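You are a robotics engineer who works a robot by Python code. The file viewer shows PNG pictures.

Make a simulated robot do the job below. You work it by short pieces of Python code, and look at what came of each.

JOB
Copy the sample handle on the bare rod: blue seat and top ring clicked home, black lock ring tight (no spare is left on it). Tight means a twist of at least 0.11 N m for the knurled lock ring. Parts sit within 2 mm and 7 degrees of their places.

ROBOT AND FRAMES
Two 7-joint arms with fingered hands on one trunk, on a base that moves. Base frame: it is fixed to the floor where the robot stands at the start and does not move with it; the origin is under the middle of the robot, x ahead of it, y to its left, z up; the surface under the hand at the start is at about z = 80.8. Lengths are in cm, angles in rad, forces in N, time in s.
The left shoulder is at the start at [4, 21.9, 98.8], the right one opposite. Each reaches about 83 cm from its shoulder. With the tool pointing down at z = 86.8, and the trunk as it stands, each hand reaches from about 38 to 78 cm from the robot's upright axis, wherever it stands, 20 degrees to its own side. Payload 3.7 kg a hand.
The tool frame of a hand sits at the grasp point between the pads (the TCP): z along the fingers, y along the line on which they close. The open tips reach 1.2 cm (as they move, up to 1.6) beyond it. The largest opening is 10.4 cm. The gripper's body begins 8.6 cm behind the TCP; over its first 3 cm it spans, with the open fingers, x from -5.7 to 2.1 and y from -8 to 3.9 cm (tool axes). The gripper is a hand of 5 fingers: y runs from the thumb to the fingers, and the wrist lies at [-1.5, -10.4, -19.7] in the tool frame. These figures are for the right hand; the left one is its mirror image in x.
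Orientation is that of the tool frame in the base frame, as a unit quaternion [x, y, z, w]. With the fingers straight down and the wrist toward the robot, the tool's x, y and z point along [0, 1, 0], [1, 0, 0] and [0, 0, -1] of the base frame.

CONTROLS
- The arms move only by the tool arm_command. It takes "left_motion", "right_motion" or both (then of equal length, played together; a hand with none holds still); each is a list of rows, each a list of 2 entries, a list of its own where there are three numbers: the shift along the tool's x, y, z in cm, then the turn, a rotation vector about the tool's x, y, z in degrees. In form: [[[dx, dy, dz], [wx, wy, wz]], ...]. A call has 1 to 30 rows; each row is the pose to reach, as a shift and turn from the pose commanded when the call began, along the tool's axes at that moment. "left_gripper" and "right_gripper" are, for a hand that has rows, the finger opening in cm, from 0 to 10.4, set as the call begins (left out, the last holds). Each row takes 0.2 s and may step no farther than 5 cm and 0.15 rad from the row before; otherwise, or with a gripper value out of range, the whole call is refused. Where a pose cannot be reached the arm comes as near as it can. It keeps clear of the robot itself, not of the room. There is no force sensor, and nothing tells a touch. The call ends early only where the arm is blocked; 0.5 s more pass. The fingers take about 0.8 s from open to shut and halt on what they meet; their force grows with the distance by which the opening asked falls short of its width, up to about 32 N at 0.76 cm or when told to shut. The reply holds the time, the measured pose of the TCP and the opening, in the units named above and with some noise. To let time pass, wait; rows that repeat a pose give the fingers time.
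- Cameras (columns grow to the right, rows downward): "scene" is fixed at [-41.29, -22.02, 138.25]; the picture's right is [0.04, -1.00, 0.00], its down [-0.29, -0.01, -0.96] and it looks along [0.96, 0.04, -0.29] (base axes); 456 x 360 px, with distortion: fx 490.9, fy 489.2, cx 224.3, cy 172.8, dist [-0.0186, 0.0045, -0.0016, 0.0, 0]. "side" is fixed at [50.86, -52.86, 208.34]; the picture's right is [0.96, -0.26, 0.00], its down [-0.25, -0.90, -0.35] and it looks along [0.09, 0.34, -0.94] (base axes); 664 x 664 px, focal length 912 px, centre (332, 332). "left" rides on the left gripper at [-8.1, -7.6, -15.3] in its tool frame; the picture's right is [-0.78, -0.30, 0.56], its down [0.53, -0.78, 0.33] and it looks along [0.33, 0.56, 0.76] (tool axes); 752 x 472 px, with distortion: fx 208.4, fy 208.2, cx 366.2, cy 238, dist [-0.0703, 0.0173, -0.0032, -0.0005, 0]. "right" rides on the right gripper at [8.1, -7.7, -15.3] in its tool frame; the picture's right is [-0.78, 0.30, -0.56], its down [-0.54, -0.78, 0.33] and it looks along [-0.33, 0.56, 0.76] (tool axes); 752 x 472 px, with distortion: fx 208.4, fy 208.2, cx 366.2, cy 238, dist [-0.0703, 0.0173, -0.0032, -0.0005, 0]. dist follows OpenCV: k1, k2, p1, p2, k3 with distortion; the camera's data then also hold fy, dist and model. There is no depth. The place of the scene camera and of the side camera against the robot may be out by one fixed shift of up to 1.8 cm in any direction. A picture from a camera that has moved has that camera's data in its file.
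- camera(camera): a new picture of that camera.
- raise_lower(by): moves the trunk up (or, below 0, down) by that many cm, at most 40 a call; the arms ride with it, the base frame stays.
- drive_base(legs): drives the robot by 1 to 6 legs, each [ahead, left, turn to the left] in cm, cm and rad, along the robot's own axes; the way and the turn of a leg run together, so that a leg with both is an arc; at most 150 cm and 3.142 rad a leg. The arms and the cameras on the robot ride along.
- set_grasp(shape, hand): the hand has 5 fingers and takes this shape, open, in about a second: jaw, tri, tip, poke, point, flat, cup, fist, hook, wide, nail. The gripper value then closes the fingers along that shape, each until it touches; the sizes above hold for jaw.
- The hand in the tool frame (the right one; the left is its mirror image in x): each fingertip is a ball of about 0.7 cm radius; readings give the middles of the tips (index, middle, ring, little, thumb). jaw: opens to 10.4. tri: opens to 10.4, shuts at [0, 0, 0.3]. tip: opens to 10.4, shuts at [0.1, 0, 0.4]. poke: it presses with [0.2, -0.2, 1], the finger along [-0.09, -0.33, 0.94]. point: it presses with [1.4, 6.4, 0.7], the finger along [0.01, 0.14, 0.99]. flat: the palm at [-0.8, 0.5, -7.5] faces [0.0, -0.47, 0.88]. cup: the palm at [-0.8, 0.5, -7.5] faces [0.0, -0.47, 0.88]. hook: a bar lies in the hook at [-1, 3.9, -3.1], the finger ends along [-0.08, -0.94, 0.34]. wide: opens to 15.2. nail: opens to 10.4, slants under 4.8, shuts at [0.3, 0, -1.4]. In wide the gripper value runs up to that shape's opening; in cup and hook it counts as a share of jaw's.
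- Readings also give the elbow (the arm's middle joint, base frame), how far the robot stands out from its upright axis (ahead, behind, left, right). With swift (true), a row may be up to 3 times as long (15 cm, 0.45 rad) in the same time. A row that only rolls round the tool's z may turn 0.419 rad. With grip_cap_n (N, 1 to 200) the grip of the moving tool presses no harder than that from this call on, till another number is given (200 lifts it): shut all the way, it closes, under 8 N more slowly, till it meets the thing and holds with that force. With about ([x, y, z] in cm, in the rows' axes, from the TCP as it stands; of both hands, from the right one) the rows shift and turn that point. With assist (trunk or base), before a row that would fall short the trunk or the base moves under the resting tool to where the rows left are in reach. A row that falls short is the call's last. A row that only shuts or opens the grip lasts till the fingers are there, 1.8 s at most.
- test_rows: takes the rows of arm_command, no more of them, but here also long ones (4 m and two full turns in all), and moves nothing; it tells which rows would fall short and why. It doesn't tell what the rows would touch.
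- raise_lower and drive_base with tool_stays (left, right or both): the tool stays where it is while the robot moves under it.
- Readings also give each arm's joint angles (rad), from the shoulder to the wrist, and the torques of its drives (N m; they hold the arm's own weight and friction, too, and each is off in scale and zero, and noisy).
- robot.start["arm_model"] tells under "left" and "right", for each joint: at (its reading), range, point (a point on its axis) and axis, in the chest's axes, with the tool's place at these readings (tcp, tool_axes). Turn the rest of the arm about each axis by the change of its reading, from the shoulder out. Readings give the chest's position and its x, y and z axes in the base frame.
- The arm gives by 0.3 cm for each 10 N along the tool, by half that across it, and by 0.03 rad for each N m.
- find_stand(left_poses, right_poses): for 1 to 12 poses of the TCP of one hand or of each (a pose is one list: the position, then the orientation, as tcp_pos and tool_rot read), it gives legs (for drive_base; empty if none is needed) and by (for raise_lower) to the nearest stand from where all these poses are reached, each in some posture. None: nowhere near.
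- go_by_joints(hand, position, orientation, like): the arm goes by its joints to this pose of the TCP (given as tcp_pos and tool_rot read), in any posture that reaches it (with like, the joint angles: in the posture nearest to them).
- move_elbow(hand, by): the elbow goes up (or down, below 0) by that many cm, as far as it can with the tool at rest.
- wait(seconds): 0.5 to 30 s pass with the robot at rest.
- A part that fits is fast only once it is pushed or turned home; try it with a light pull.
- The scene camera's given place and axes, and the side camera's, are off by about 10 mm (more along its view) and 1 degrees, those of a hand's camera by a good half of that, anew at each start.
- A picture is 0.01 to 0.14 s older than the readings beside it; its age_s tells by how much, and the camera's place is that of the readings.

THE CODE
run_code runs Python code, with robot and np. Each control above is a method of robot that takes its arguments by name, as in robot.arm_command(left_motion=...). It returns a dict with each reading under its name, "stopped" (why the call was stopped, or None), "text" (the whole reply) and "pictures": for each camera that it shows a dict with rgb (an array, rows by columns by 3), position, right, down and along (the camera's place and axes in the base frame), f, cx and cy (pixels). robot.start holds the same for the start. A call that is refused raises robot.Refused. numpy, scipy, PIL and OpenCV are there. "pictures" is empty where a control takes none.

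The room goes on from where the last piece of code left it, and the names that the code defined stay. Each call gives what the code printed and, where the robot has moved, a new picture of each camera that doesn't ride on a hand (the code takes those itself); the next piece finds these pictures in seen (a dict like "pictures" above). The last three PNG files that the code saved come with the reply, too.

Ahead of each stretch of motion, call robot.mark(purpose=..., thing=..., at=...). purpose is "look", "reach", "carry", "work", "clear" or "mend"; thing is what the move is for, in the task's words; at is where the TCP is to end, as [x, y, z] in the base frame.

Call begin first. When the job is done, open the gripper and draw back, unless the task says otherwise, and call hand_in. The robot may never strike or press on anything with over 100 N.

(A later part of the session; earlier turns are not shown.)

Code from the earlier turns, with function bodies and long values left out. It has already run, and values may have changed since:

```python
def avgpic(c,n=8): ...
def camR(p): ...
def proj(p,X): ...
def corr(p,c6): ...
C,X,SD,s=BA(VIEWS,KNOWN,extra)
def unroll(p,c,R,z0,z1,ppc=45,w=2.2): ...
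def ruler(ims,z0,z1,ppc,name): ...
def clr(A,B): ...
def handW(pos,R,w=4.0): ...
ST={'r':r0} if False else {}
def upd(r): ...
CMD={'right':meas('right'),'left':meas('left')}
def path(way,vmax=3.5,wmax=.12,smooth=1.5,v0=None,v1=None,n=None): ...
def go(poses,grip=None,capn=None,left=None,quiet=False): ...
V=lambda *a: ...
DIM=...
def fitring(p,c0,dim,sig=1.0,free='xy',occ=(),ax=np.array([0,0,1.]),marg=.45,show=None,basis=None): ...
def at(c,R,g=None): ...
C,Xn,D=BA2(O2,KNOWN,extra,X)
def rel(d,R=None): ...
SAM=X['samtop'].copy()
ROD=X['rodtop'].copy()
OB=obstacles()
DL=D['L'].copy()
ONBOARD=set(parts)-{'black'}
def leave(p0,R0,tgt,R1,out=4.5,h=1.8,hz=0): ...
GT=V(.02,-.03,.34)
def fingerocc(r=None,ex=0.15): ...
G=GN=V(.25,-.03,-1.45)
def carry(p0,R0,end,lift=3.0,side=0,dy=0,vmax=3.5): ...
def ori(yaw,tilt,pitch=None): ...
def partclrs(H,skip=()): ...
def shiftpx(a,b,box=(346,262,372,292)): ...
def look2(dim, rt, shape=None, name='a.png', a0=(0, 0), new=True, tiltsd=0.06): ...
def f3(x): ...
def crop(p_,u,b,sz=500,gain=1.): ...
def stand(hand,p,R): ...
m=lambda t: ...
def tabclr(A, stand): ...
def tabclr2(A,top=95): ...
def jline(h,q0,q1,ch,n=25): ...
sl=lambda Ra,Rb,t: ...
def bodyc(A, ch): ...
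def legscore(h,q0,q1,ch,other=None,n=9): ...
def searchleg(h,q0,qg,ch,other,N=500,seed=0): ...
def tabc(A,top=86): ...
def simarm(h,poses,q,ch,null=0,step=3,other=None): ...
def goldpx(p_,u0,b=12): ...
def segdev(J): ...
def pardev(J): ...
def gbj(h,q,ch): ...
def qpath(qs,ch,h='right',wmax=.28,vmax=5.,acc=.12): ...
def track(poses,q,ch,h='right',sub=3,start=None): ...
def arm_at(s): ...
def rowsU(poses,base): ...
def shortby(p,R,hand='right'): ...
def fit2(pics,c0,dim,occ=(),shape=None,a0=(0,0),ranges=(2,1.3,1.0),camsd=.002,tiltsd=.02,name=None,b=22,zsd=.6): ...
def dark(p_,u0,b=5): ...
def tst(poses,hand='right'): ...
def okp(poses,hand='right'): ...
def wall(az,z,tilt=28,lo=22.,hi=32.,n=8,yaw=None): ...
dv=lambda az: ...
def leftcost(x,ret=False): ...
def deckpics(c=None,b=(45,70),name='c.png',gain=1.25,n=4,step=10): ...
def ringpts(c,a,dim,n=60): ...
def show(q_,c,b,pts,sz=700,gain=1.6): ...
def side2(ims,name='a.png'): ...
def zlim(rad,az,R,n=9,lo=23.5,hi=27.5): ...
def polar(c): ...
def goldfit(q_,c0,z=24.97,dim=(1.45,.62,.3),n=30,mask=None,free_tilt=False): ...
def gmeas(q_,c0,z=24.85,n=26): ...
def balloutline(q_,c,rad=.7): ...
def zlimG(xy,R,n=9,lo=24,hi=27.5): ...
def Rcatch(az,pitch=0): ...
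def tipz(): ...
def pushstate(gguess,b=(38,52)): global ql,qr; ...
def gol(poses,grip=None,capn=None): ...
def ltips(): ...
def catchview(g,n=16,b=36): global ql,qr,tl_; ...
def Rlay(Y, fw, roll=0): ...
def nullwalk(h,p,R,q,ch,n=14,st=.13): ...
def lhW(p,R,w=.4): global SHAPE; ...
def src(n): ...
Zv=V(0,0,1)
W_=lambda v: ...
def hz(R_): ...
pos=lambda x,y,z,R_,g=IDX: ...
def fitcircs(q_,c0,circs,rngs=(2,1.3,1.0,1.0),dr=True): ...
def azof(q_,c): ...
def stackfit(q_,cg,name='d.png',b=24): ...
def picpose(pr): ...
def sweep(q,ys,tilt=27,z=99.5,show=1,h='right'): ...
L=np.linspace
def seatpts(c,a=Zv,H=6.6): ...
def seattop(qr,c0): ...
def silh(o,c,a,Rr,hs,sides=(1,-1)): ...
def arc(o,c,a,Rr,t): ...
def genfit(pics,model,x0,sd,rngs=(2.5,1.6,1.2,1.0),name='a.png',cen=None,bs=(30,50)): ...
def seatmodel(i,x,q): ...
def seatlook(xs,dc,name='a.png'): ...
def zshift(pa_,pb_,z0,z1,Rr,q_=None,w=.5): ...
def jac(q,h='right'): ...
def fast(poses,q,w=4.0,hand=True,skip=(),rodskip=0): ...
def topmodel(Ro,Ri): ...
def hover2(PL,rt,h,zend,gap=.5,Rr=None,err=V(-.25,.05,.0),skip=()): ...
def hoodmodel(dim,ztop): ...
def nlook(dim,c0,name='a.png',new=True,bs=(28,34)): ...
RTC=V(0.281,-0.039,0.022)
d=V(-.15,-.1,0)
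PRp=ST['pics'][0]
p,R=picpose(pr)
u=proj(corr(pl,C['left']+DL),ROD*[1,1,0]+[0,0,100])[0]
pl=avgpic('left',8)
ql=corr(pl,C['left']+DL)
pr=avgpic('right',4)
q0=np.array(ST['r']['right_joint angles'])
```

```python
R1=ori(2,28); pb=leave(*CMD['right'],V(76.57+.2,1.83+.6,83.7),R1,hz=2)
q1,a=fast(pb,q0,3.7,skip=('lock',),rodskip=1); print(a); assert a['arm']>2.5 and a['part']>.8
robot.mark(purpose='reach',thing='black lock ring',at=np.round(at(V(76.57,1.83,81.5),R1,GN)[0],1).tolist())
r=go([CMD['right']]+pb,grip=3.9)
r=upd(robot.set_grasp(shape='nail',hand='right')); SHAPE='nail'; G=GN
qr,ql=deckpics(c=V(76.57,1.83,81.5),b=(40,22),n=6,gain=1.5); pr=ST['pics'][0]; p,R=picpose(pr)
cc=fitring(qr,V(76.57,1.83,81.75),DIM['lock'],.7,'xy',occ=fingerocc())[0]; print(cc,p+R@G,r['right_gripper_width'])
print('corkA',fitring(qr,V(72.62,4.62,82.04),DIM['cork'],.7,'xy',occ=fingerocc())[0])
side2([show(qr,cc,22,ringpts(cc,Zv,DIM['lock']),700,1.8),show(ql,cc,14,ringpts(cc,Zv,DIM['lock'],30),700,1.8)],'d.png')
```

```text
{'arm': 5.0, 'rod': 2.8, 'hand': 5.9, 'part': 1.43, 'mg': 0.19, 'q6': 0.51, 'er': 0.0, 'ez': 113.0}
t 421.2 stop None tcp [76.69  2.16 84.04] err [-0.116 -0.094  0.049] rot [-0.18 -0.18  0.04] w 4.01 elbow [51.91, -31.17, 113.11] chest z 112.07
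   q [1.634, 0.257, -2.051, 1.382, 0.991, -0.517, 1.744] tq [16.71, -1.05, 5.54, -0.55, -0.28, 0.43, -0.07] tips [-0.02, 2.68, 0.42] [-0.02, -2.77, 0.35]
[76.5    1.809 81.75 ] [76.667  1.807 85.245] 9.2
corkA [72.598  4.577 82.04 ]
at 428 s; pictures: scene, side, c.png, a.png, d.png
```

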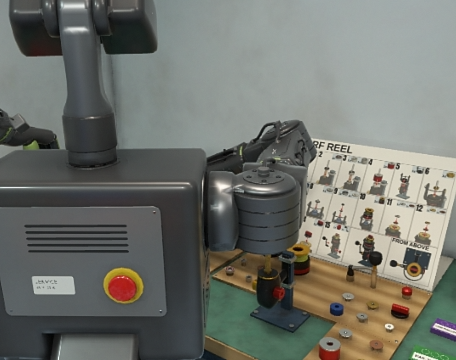

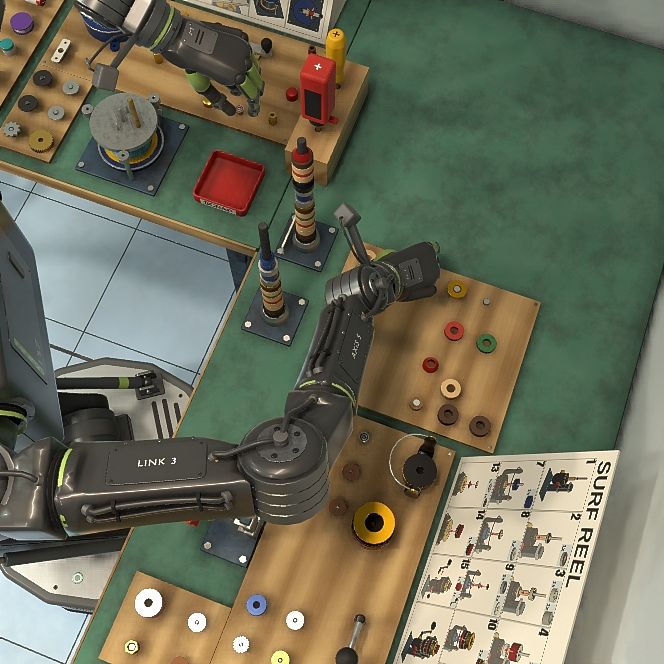

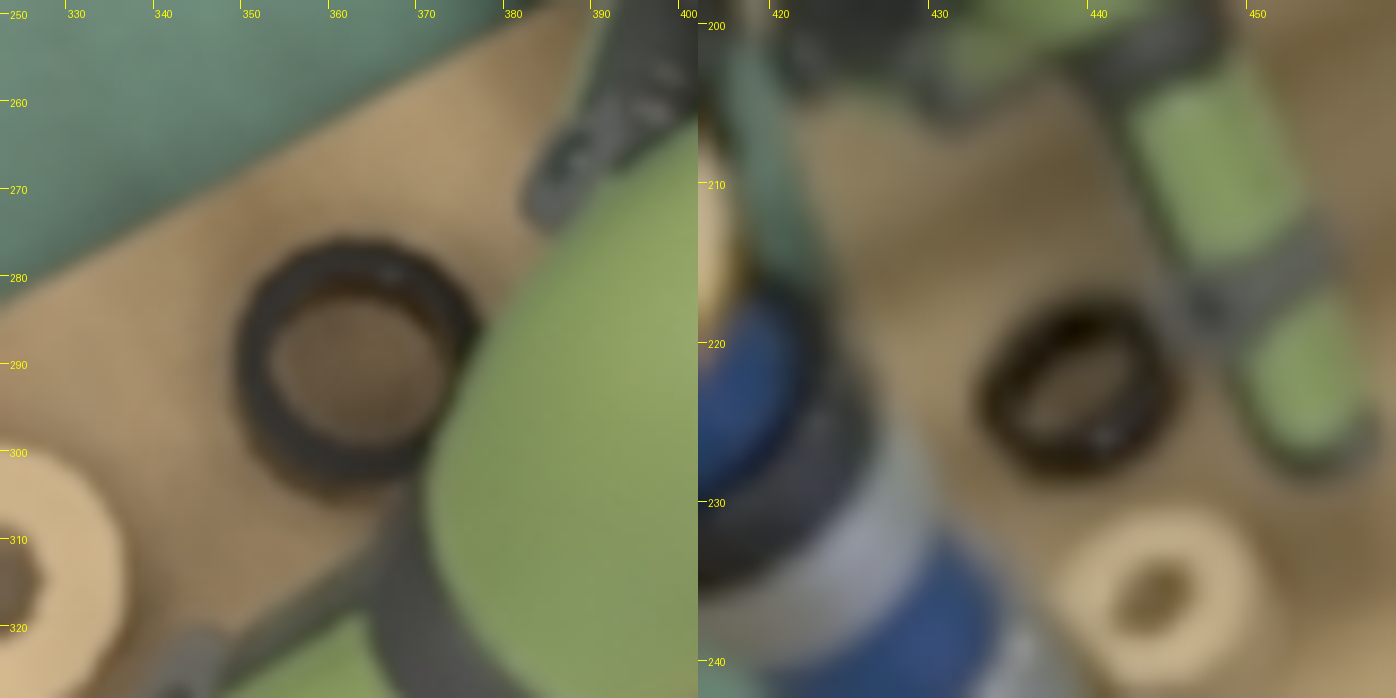

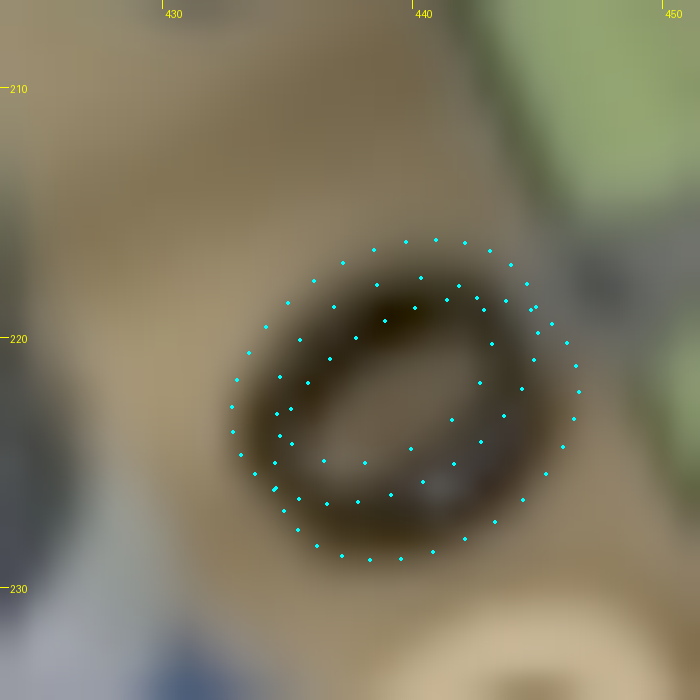

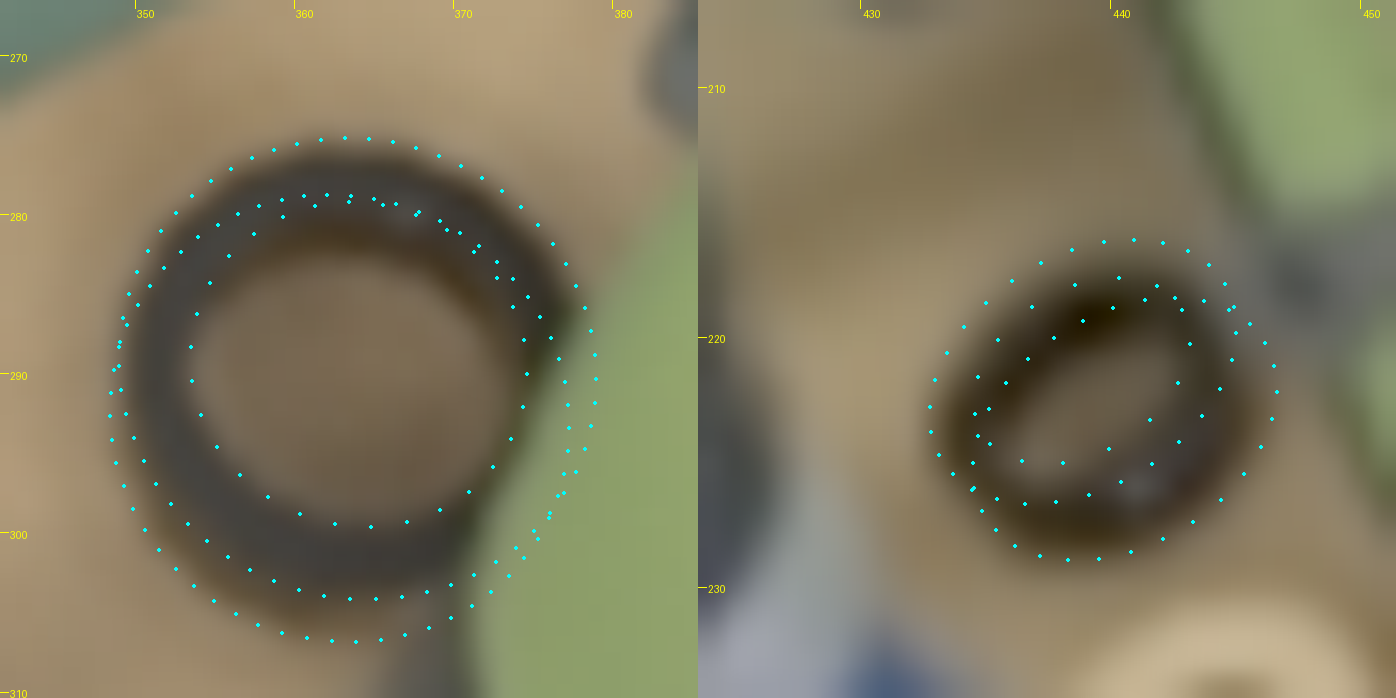

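```python
print(ST['r']['text'][:300]); print(ST['r']['right_fingertips'])
ex,ey=hz(R); a=p+R@V(.21,-.08,-1.45); cl=V(76.53,1.80,0); d=cl-a; d[2]=81.95-a[2]; print(d)
r=go([rel([0,0,0]),rel(d*[.3,.3,.1]),rel(d*[.7,.7,.35]),rel(d*[1,1,.7]),rel(d*[1,1,.93]),rel(d)],grip=3.9,capn=30)
qr,ql=deckpics(c=V(76.57,1.83,81.5),b=(34,22),n=8,gain=1.7); pr=ST['pics'][0]; p,R=picpose(pr)
def lockmodel(i,x,q):
    o=q['position']; c=x[:3]; ro,ri=x[3:5]; b=V(c[0],c[1],80.8)
    if i==0: return [arc(o,c,Zv,ro,np.pi+L(-1.4,1.4,26)),arc(o,c,Zv,ri,L(-1.3,1.3,22)),arc(o,b,Zv,ri,np.pi+L(-1.1,1.1,20)),arc(o,b,Zv,ro,L(-1.3,1.3,24))]
xl,e=genfit([qr],lockmodel,np.r_[76.53,1.8,81.7,1.46,1.04],[.2,.2,.2,.05,.05],bs=(22,)); print(xl,e[:5])
a=p+R@V(.21,-.08,-1.45); print('rel tips',(xl[:3]-a)@ex,(xl[:3]-a)@ey,a,tipz())
```

```text
clock: 422.1
left_tcp_pos: [58.19, 19.09, 105.53]
left_tool_rot: [0.846, 0.518, 0.069, 0.11]
left_gripper_width: 1.68
left_shape: tip
left_fingertips: [[0.01, 1.46, 0.42], [0.88, -0.4, -4.75], [2.45, -0.66, -5.62], [3.56, -0.9, -6.17], [-0.03, -1.54, 0.34]]
left_joint angles: [1.279, 1.333, -0.819, 
[[0.07, 5.85, 0.2], [-0.89, -0.42, -4.78], [-2.47, -0.72, -5.58], [-3.64, -0.87, -6.24], [0.0, -5.9, 0.2]]
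[-0.088  0.03  -3.276]
t 431.9 stop None tcp [76.68  2.31 80.7 ] err [-0.038  0.026 -0.015] rot [-0.18 -0.02  0.08] w 4.06 elbow [51.86, -30.45, 110.86] chest z 112.07
   q [1.55, 0.244, -2.039, 1.337, 0.904, -0.501, 1.772] tq [16.66, -1.18, 5.83, -0.11, -0.41, 0.31, -0.05] tips [0.31, 2.74, -1.43] [0.06, -2.87, -1.56]
[76.575  1.889 81.67   1.494  1.029  0.015  0.024  0.003] [0.096 0.09  0.056 0.016 0.011]
rel tips -0.058789382417712845 0.05465181877101957 [76.519  1.946 82.131] 82.10855667810871
at 432 s; pictures: scene, side, c.png, a.png
```

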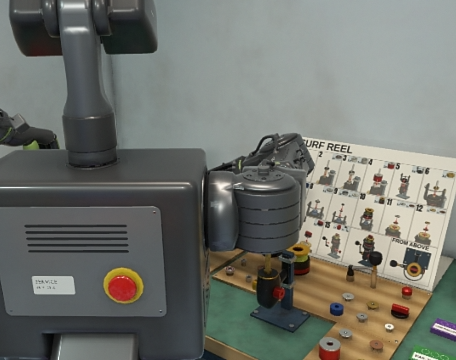

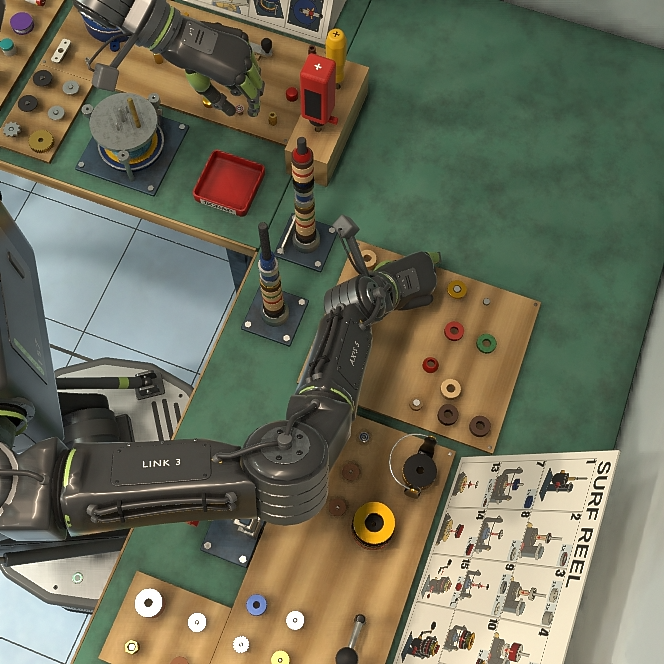

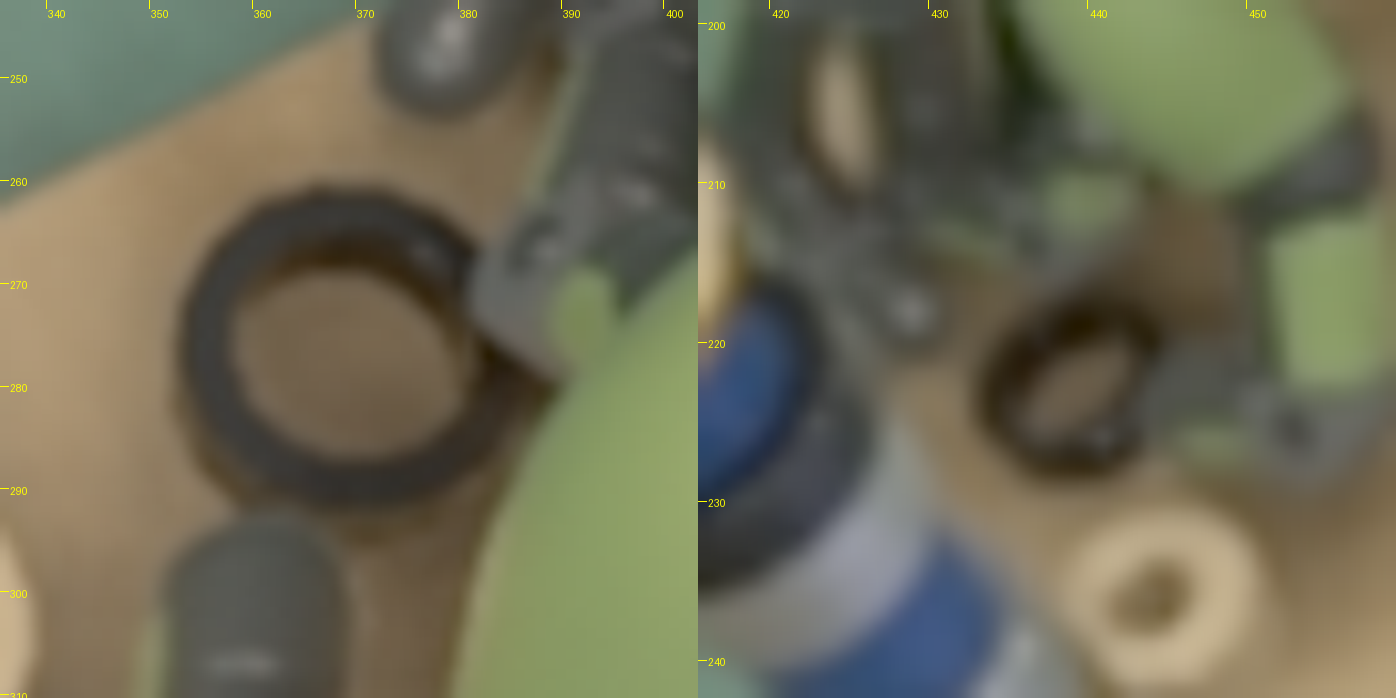

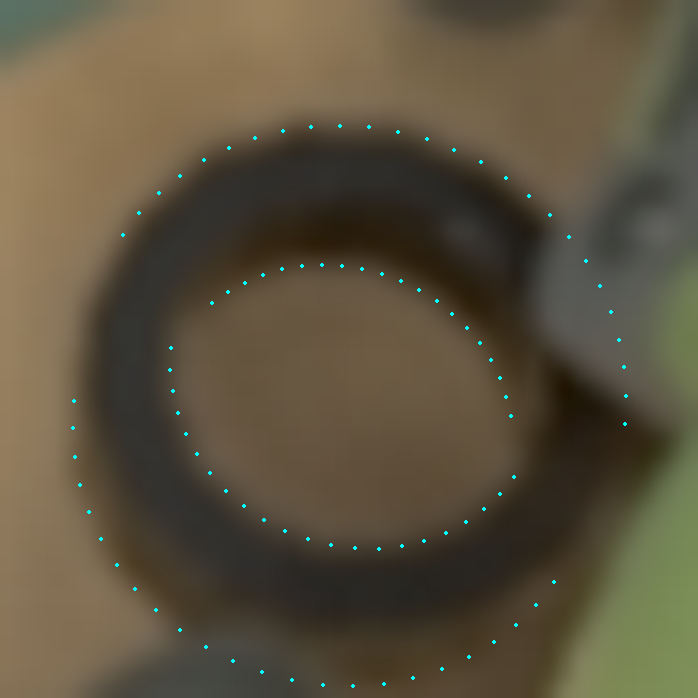

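```python
d=ex*(-.05)+ey*.03+[0,0,-.72]
go([rel(d*[1,1,.55]),rel(d)]); print('tip z',tipz())
r=go([CMD['right']]*4,grip=2.3,capn=6); t=np.array(r['right_fingertips']); print('gap',np.linalg.norm(t[0]-t[4]),tipz())
qr,ql=deckpics(c=V(76.57,1.83,81.5),b=(30,22),n=4,gain=1.7); PR0=ST['pics'][0]
```

```text
t 432.8 stop None tcp [76.54  2.33 80.34] err [-0.209  0.095  0.345] rot [-0.1  -0.1   0.06] w 4.03 elbow [52.2, -31.16, 110.19] chest z 112.08
   q [1.536, 0.243, -2.037, 1.326, 0.895, -0.496, 1.77] tq [15.47, -1.66, 4.63, -0.11, -0.22, 0.15, -0.12] tips [0.31, 2.74, -1.43] [0.31, -2.78, -1.65]
tip z 81.8460690888385
t 434.1 stop None tcp [76.68  2.28 80.24] err [-0.069  0.045  0.245] rot [-0.1  -0.1   0.06] w 2.61 elbow [52.2, -31.16, 110.19] chest z 112.08
   q [1.534, 0.243, -2.035, 1.326, 0.89, -0.496, 1.773] tq [15.29, -0.34, 4.71, 0.16, -0.35, -0.02, -0.09] tips [0.29, 1.79, -1.33] [0.31, -2.23, -1.58]
gap 4.0278157852612875 81.66593490704574
at 434 s; pictures: scene, side, c.png
```

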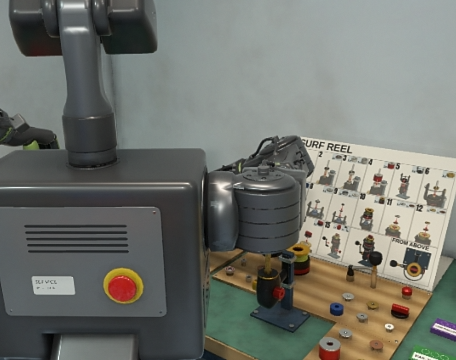

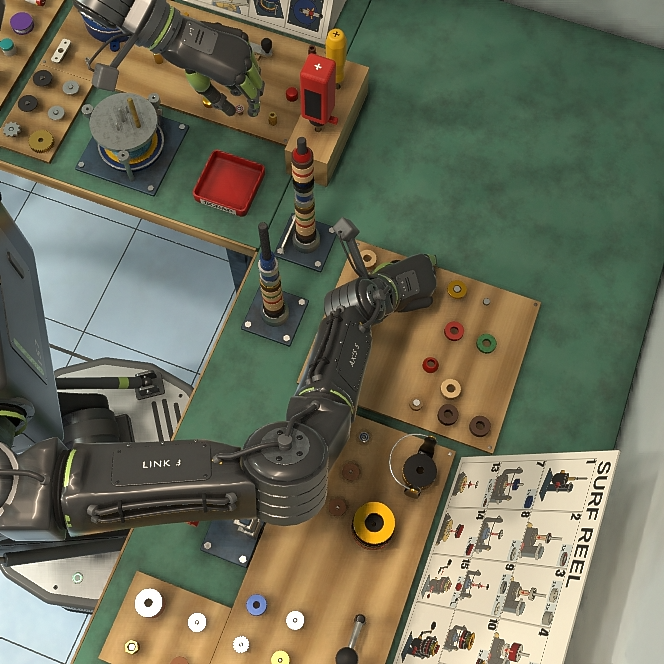

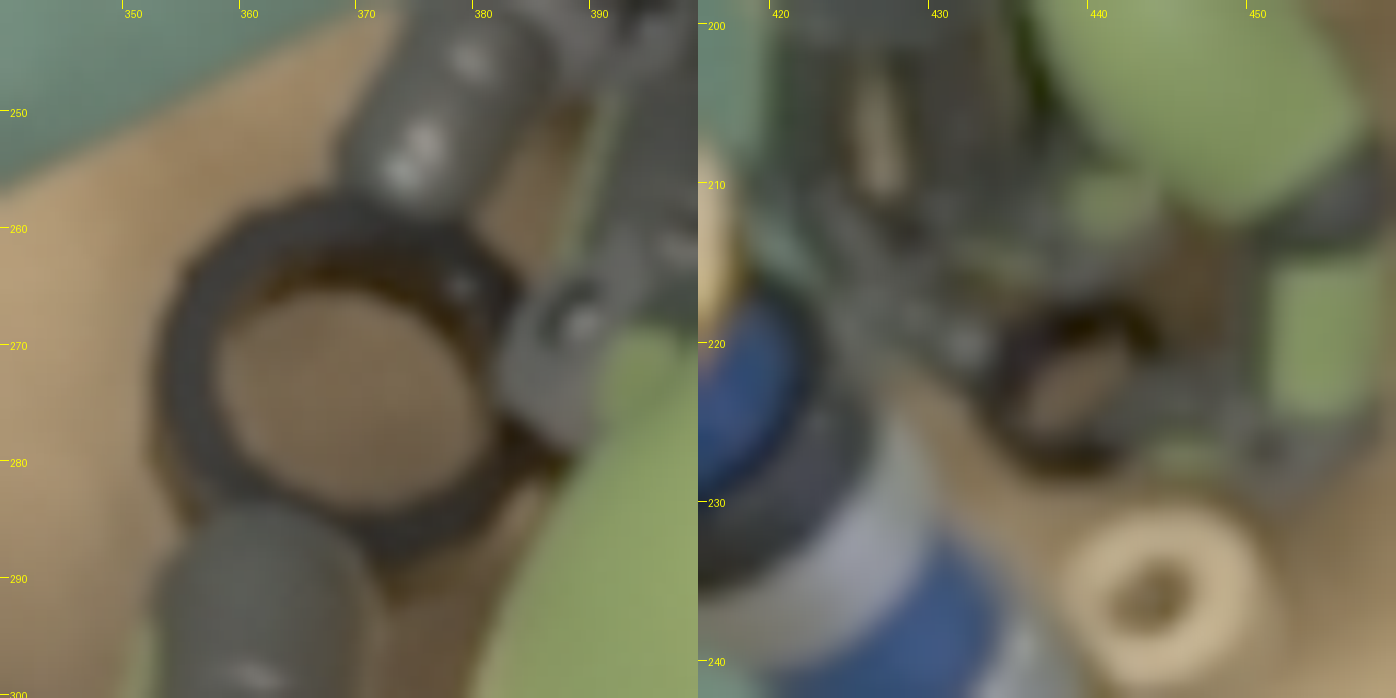

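```python
robot.mark(purpose='carry',thing='black lock ring',at=np.round(at(V(*ROD[:2],100.2),ori(35,28))[0],1).tolist())
r=go([rel([0,0,.6]),rel([0,0,1.3]),rel([0,0,1.8])]); t=np.array(r['right_fingertips']); print('gap',np.linalg.norm(t[0]-t[4]),tipz())
pr=avgpic('right',3); pl=avgpic('left',3)
side2([crop(PR0,(369,274),24,600,2),crop(pr,(369,274),24,600,2),crop(pl,(438,218),18,600,2)],'d.png')
```

```text
t 435.0 stop None tcp [76.57  2.29 81.8 ] err [-0.179  0.055  0.005] rot [-0.16 -0.16 -0.03] w 2.4 elbow [51.89, -31.11, 111.7] chest z 112.62
   q [1.564, 0.248, -2.042, 1.346, 0.915, -0.503, 1.77] tq [16.86, -0.47, 5.64, 0.24, -0.28, 0.2, -0.08] tips [0.26, 1.9, -1.33] [0.22, -1.99, -1.5]
gap 3.893918335045048 83.16322449584104
at 435 s; pictures: scene, side, d.png
```

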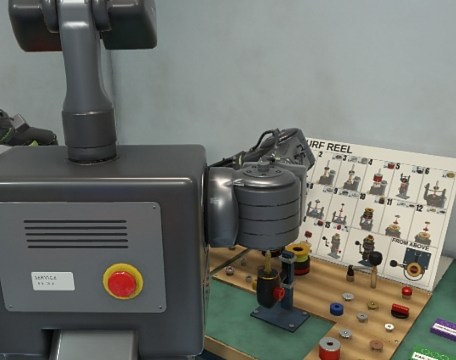

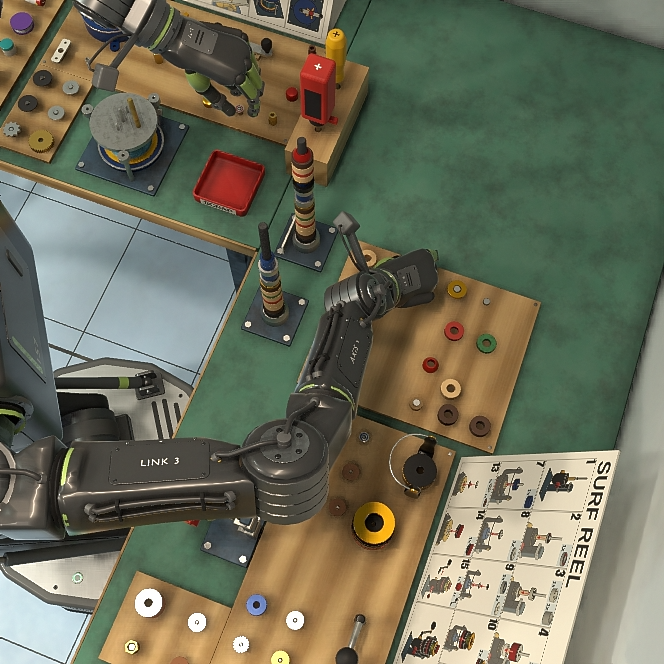

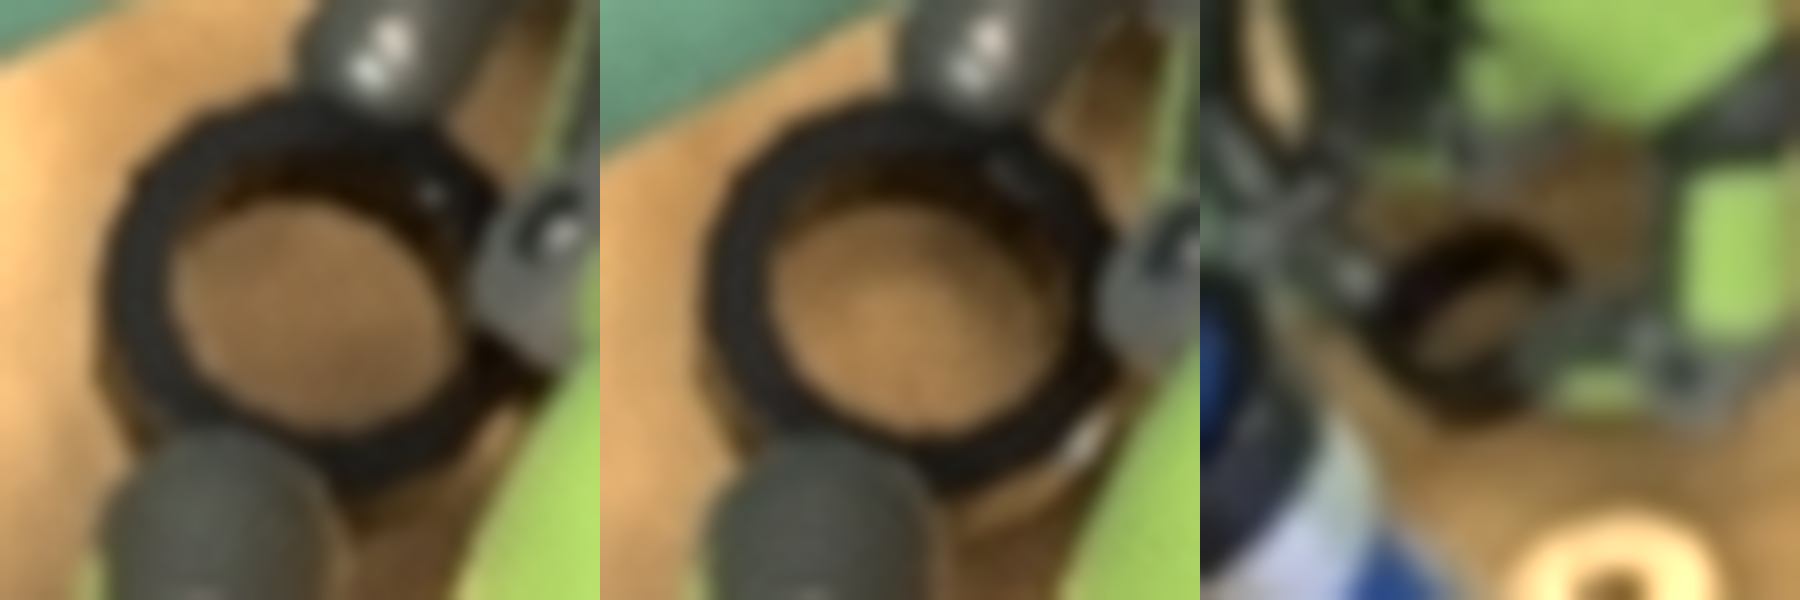

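```python
import time
p,R=picpose(PR0); qr0=corr(PR0,C['right'])
xl,e=genfit([qr0],lockmodel,np.r_[76.55,1.85,81.7,1.49,1.03],[.2,.2,.05,.02,.02],bs=(22,),name='b.png'); 
RTL=R.T@(V(xl[0],xl[1],81.7)+xl[5:8]@camR(qr0)*-1-p); print(xl,RTL)
Rr=ori(30,28); end=(V(ROD[0],ROD[1],ROD[2]+.55+.92)-Rr@RTL-V(-.2,.05,0),Rr)
pc=carry(*CMD['right'],end,lift=1.5)
q,b=fast(pc,np.array(ST['r']['right_joint angles']),2.5,skip=('lock',))
top=min(clr(np.r_[handW(p,R,2.5),[np.r_[p+R@RTL-[0,0,.46],.5]]],OB['rod']) for p,R in pc[:-2]); print(len(pc),b,top,np.round(q,2))
pr2=avgpic('right',3); print('shift',shiftpx(pr,pr2,box=(350,258,380,284)),shiftpx(PR0,pr2,box=(350,258,380,284)))
side2([crop(PR0,(369,274),24,600,2),crop(pr,(369,274),24,600,2),crop(pr2,(369,274),24,600,2)],'d.png')
```

```text
[76.461  1.847 81.676  1.492  1.025  0.009 -0.027 -0.003] [ 0.377 -0.04  -1.69 ]
14 {'arm': 4.6, 'rod': 2.8, 'hand': 5.7, 'part': 2.36, 'mg': 0.51, 'q6': 0.5, 'er': 0.0, 'ez': 126.2} 1.7100272815503272 [ 2.11  0.63 -1.77  2.01  1.78 -0.75  1.07]
shift (array([ 0.091, -0.011]), np.float32(2.473785)) (array([-0.155,  0.807]), np.float32(10.125278))
at 435 s; pictures: b.png, d.png
```

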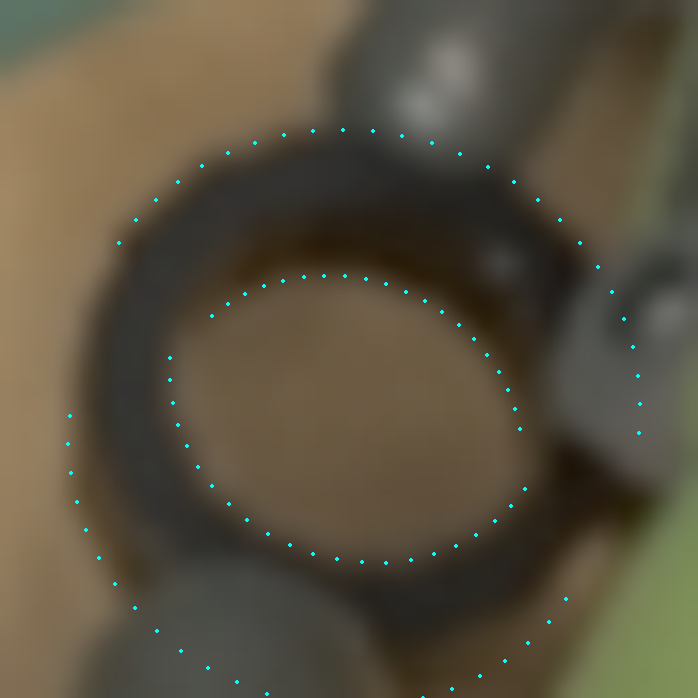

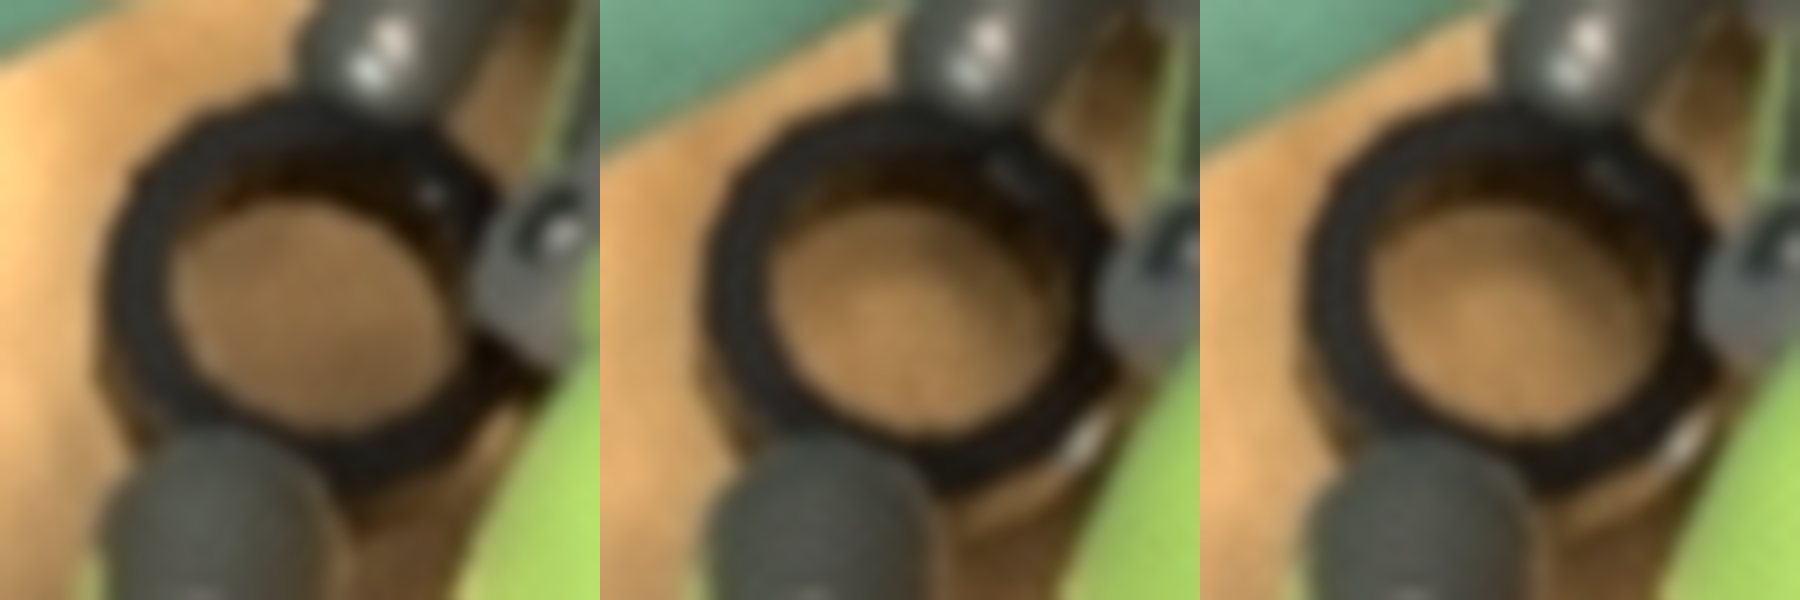

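```python
r=upd(robot.wait(seconds=2.0)); t=np.array(r['right_fingertips']); print(r['clock'],'gap',np.linalg.norm(t[0]-t[4]),t[0],t[4],r['right_gripper_width'])
pr3=avgpic('right',4); print('shift',shiftpx(pr2,pr3,box=(350,258,380,284)),shiftpx(pr,pr3,box=(350,258,380,284)))
side2([crop(PR0,(369,274),24,600,2),crop(pr2,(369,274),24,600,2),crop(pr3,(369,274),24,600,2)],'d.png')
```

```text
437.0 gap 3.893918335045048 [ 0.26  1.9  -1.33] [ 0.22 -1.99 -1.5 ] 2.4
shift (array([0.034, 0.021]), np.float32(1.1054914)) (array([ 0.13 , -0.003]), np.float32(3.238197))
at 437 s; pictures: scene, side, d.png
```

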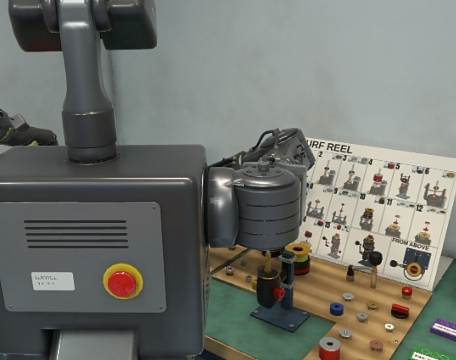

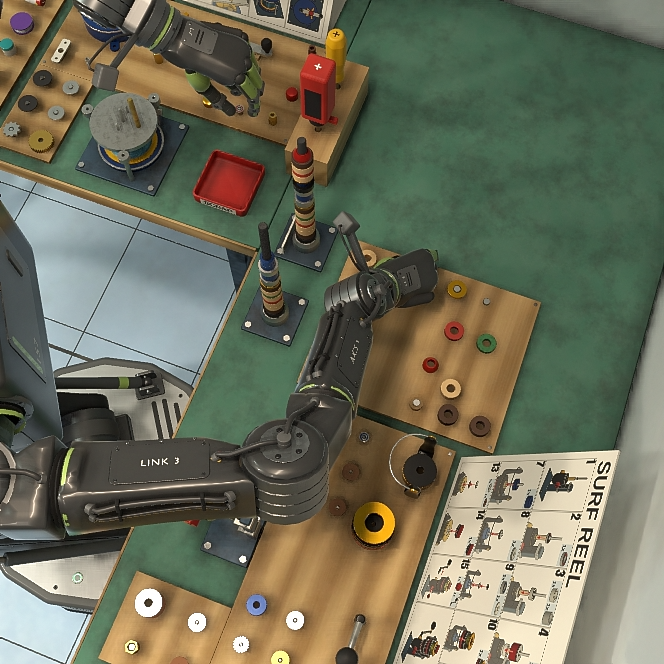

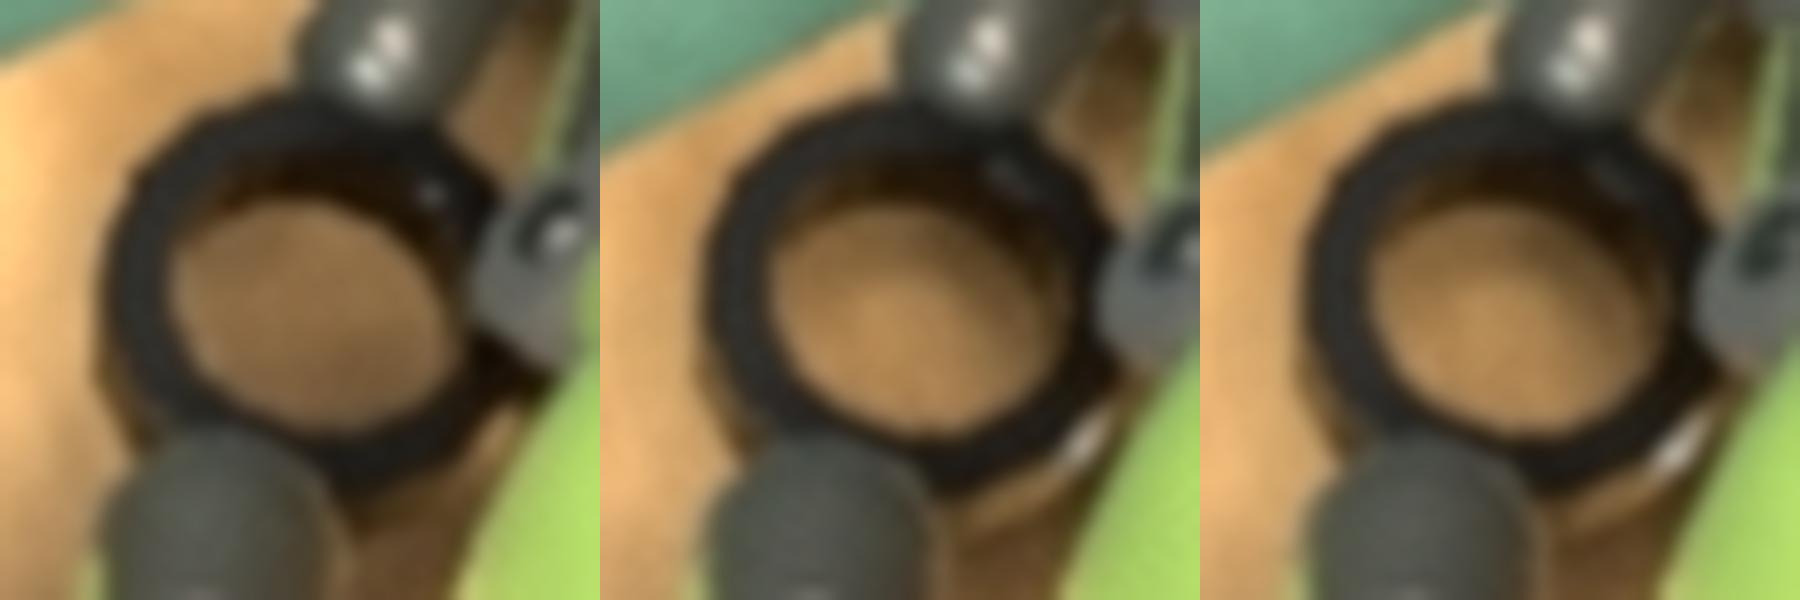

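```python
ONBOARD.discard('lock'); r=go(pc); t=np.array(r['right_fingertips']); print('gap',np.linalg.norm(t[0]-t[4]))
ST['pics']=(avgpic('right',4),avgpic('left',4)); pr,pl=ST['pics']; p,R=picpose(pr); print(p+R@RTL-ROD, shiftpx(pr3,pr,box=(350,258,380,284)))
DIM['lock']=(1.49,1.03,.9)
side2([crop(pr3,(369,274),24,600,2),crop(pr,(369,274),24,600,2),crop(pl,proj(corr(pl,C['left']+DL),ROD+[0,0,.8])[0],34,600,1.6)],'d.png')
x=look2(DIM['lock'],RTL,dict(lead=.05),name='a.png',new=False)
```

```text
t 440.3 stop None tcp [ 56.61   0.19 108.74] err [-0.266  0.     0.051] rot [-0.01 -0.08  0.14] w 2.38 elbow [43.86, -42.23, 125.46] chest z 112.23
   q [2.107, 0.639, -1.738, 2.012, 1.773, -0.778, 1.075] tq [12.28, -0.96, 6.07, -1.77, -0.2, 0.56, -0.02] tips [0.16, 1.73, -1.38] [0.28, -2.05, -1.55]
gap 3.785723180582542
[-0.138  0.076  1.386] (array([ 0.201, -1.162]), np.float32(25.994974))
ring off [-0.097  0.113] gap 0.39 tilt [-0.6  3.8] shift [ 0.    0.   -0.07] sc 3.43 cam [ 0.05 -0.02 -0.05] [0.04 0.01 0.05] dims [-0.02 -0.04 -0.01] [ 0.03 -0.01  0.01] kin [-0.11  0.12]
at 440 s; pictures: scene, side, d.png, a.png
```

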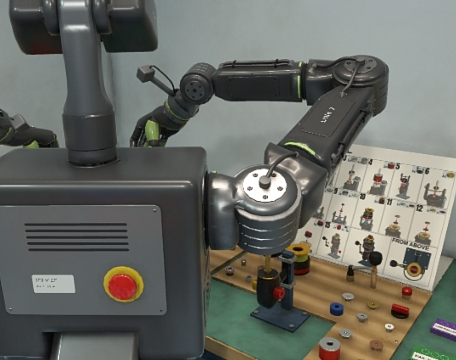

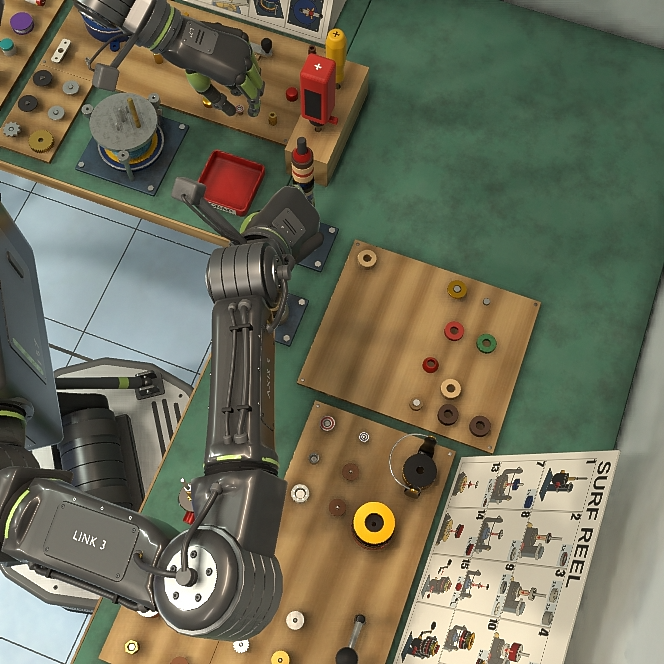

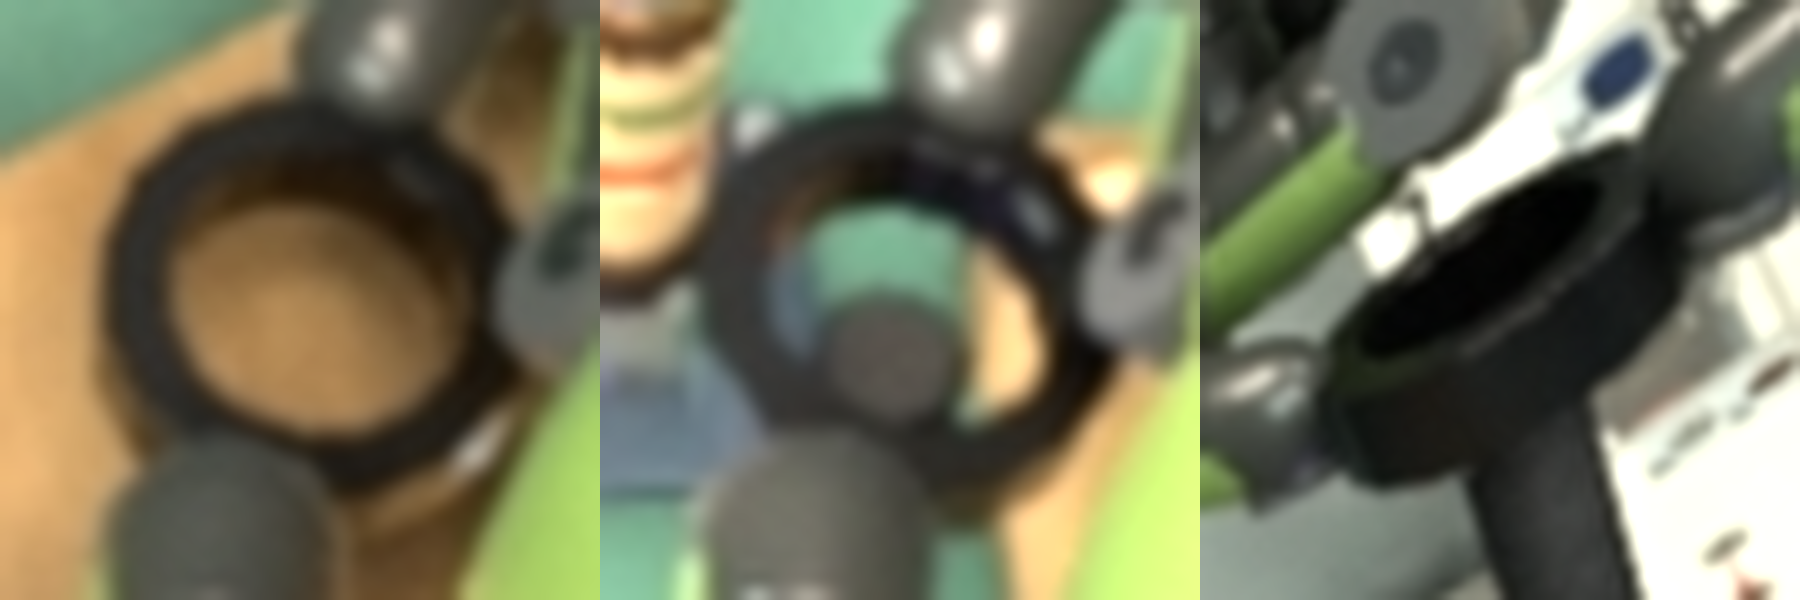

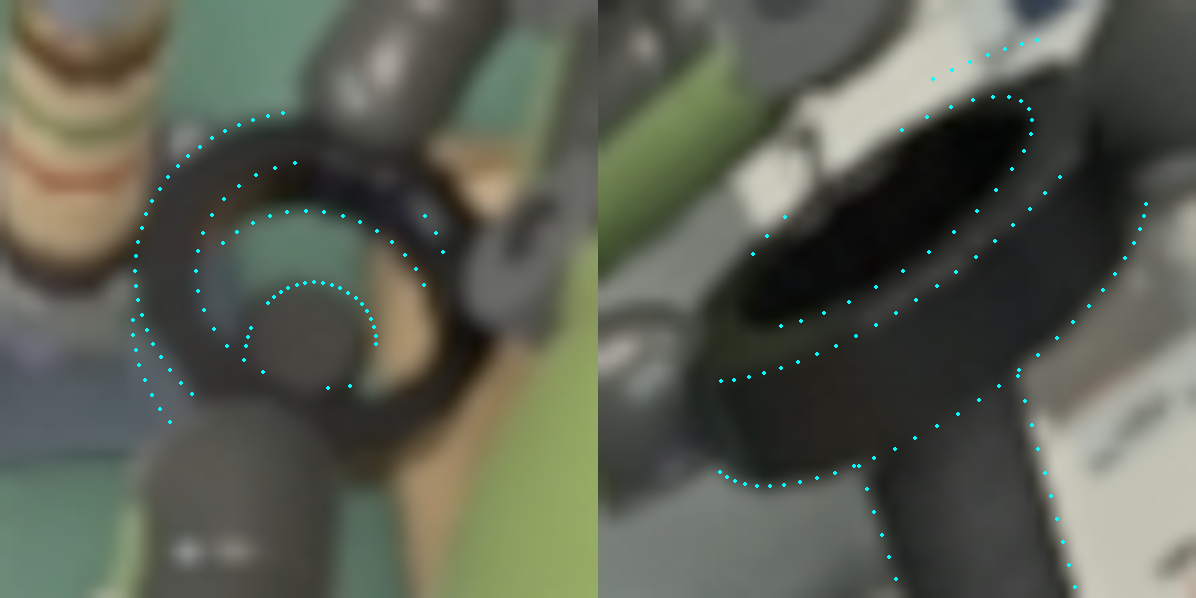

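```python
dz=x[2]-.9-100.95
pa=path([CMD['right'],rel([.0,-.1,-dz])],vmax=2.8,v0=.7,v1=.35); r=go(pa); t=np.array(r['right_fingertips']); print('gap',np.linalg.norm(t[0]-t[4]))
PRp=pr; ST['pics']=(avgpic('right',5),avgpic('left',5)); pr,pl=ST['pics']; p,R=picpose(pr); print(p+R@RTL-ROD*[1,1,0])
side2([crop(PRp,(369,274),24,600,2),crop(pr,(369,274),24,600,2),crop(pl,proj(corr(pl,C['left']+DL),ROD*[1,1,0]+[0,0,101])[0],30,600,2)],'d.png')
xh=nlook(DIM['lock'],p+R@RTL-[0,0,.08],new=False)
```

```text
t 441.8 stop None tcp [ 56.67   0.06 100.34] err [-0.206 -0.03  -0.022] rot [-0.01 -0.08  0.14] w 2.28 elbow [45.72, -42.56, 122.47] chest z 112.28
   q [1.981, 0.637, -1.869, 2.098, 1.468, -0.637, 1.236] tq [12.06, -1.83, 5.91, -0.94, -0.31, 0.55, 0.02] tips [0.16, 1.73, -1.38] [0.28, -2.05, -1.55]
gap 3.785723180582542
[ -0.061  -0.023 101.83 ]
off [0.14 0.02] top 101.73 bottom 100.83 tilt [4.2 0.1] dims [1.48 1.05 1.01] cams [ 0.15 -0.04  0.08  0.   -0.04 -0.01] sd [0.014 0.011 0.096]
at 442 s; pictures: scene, side, d.png, a.png
```

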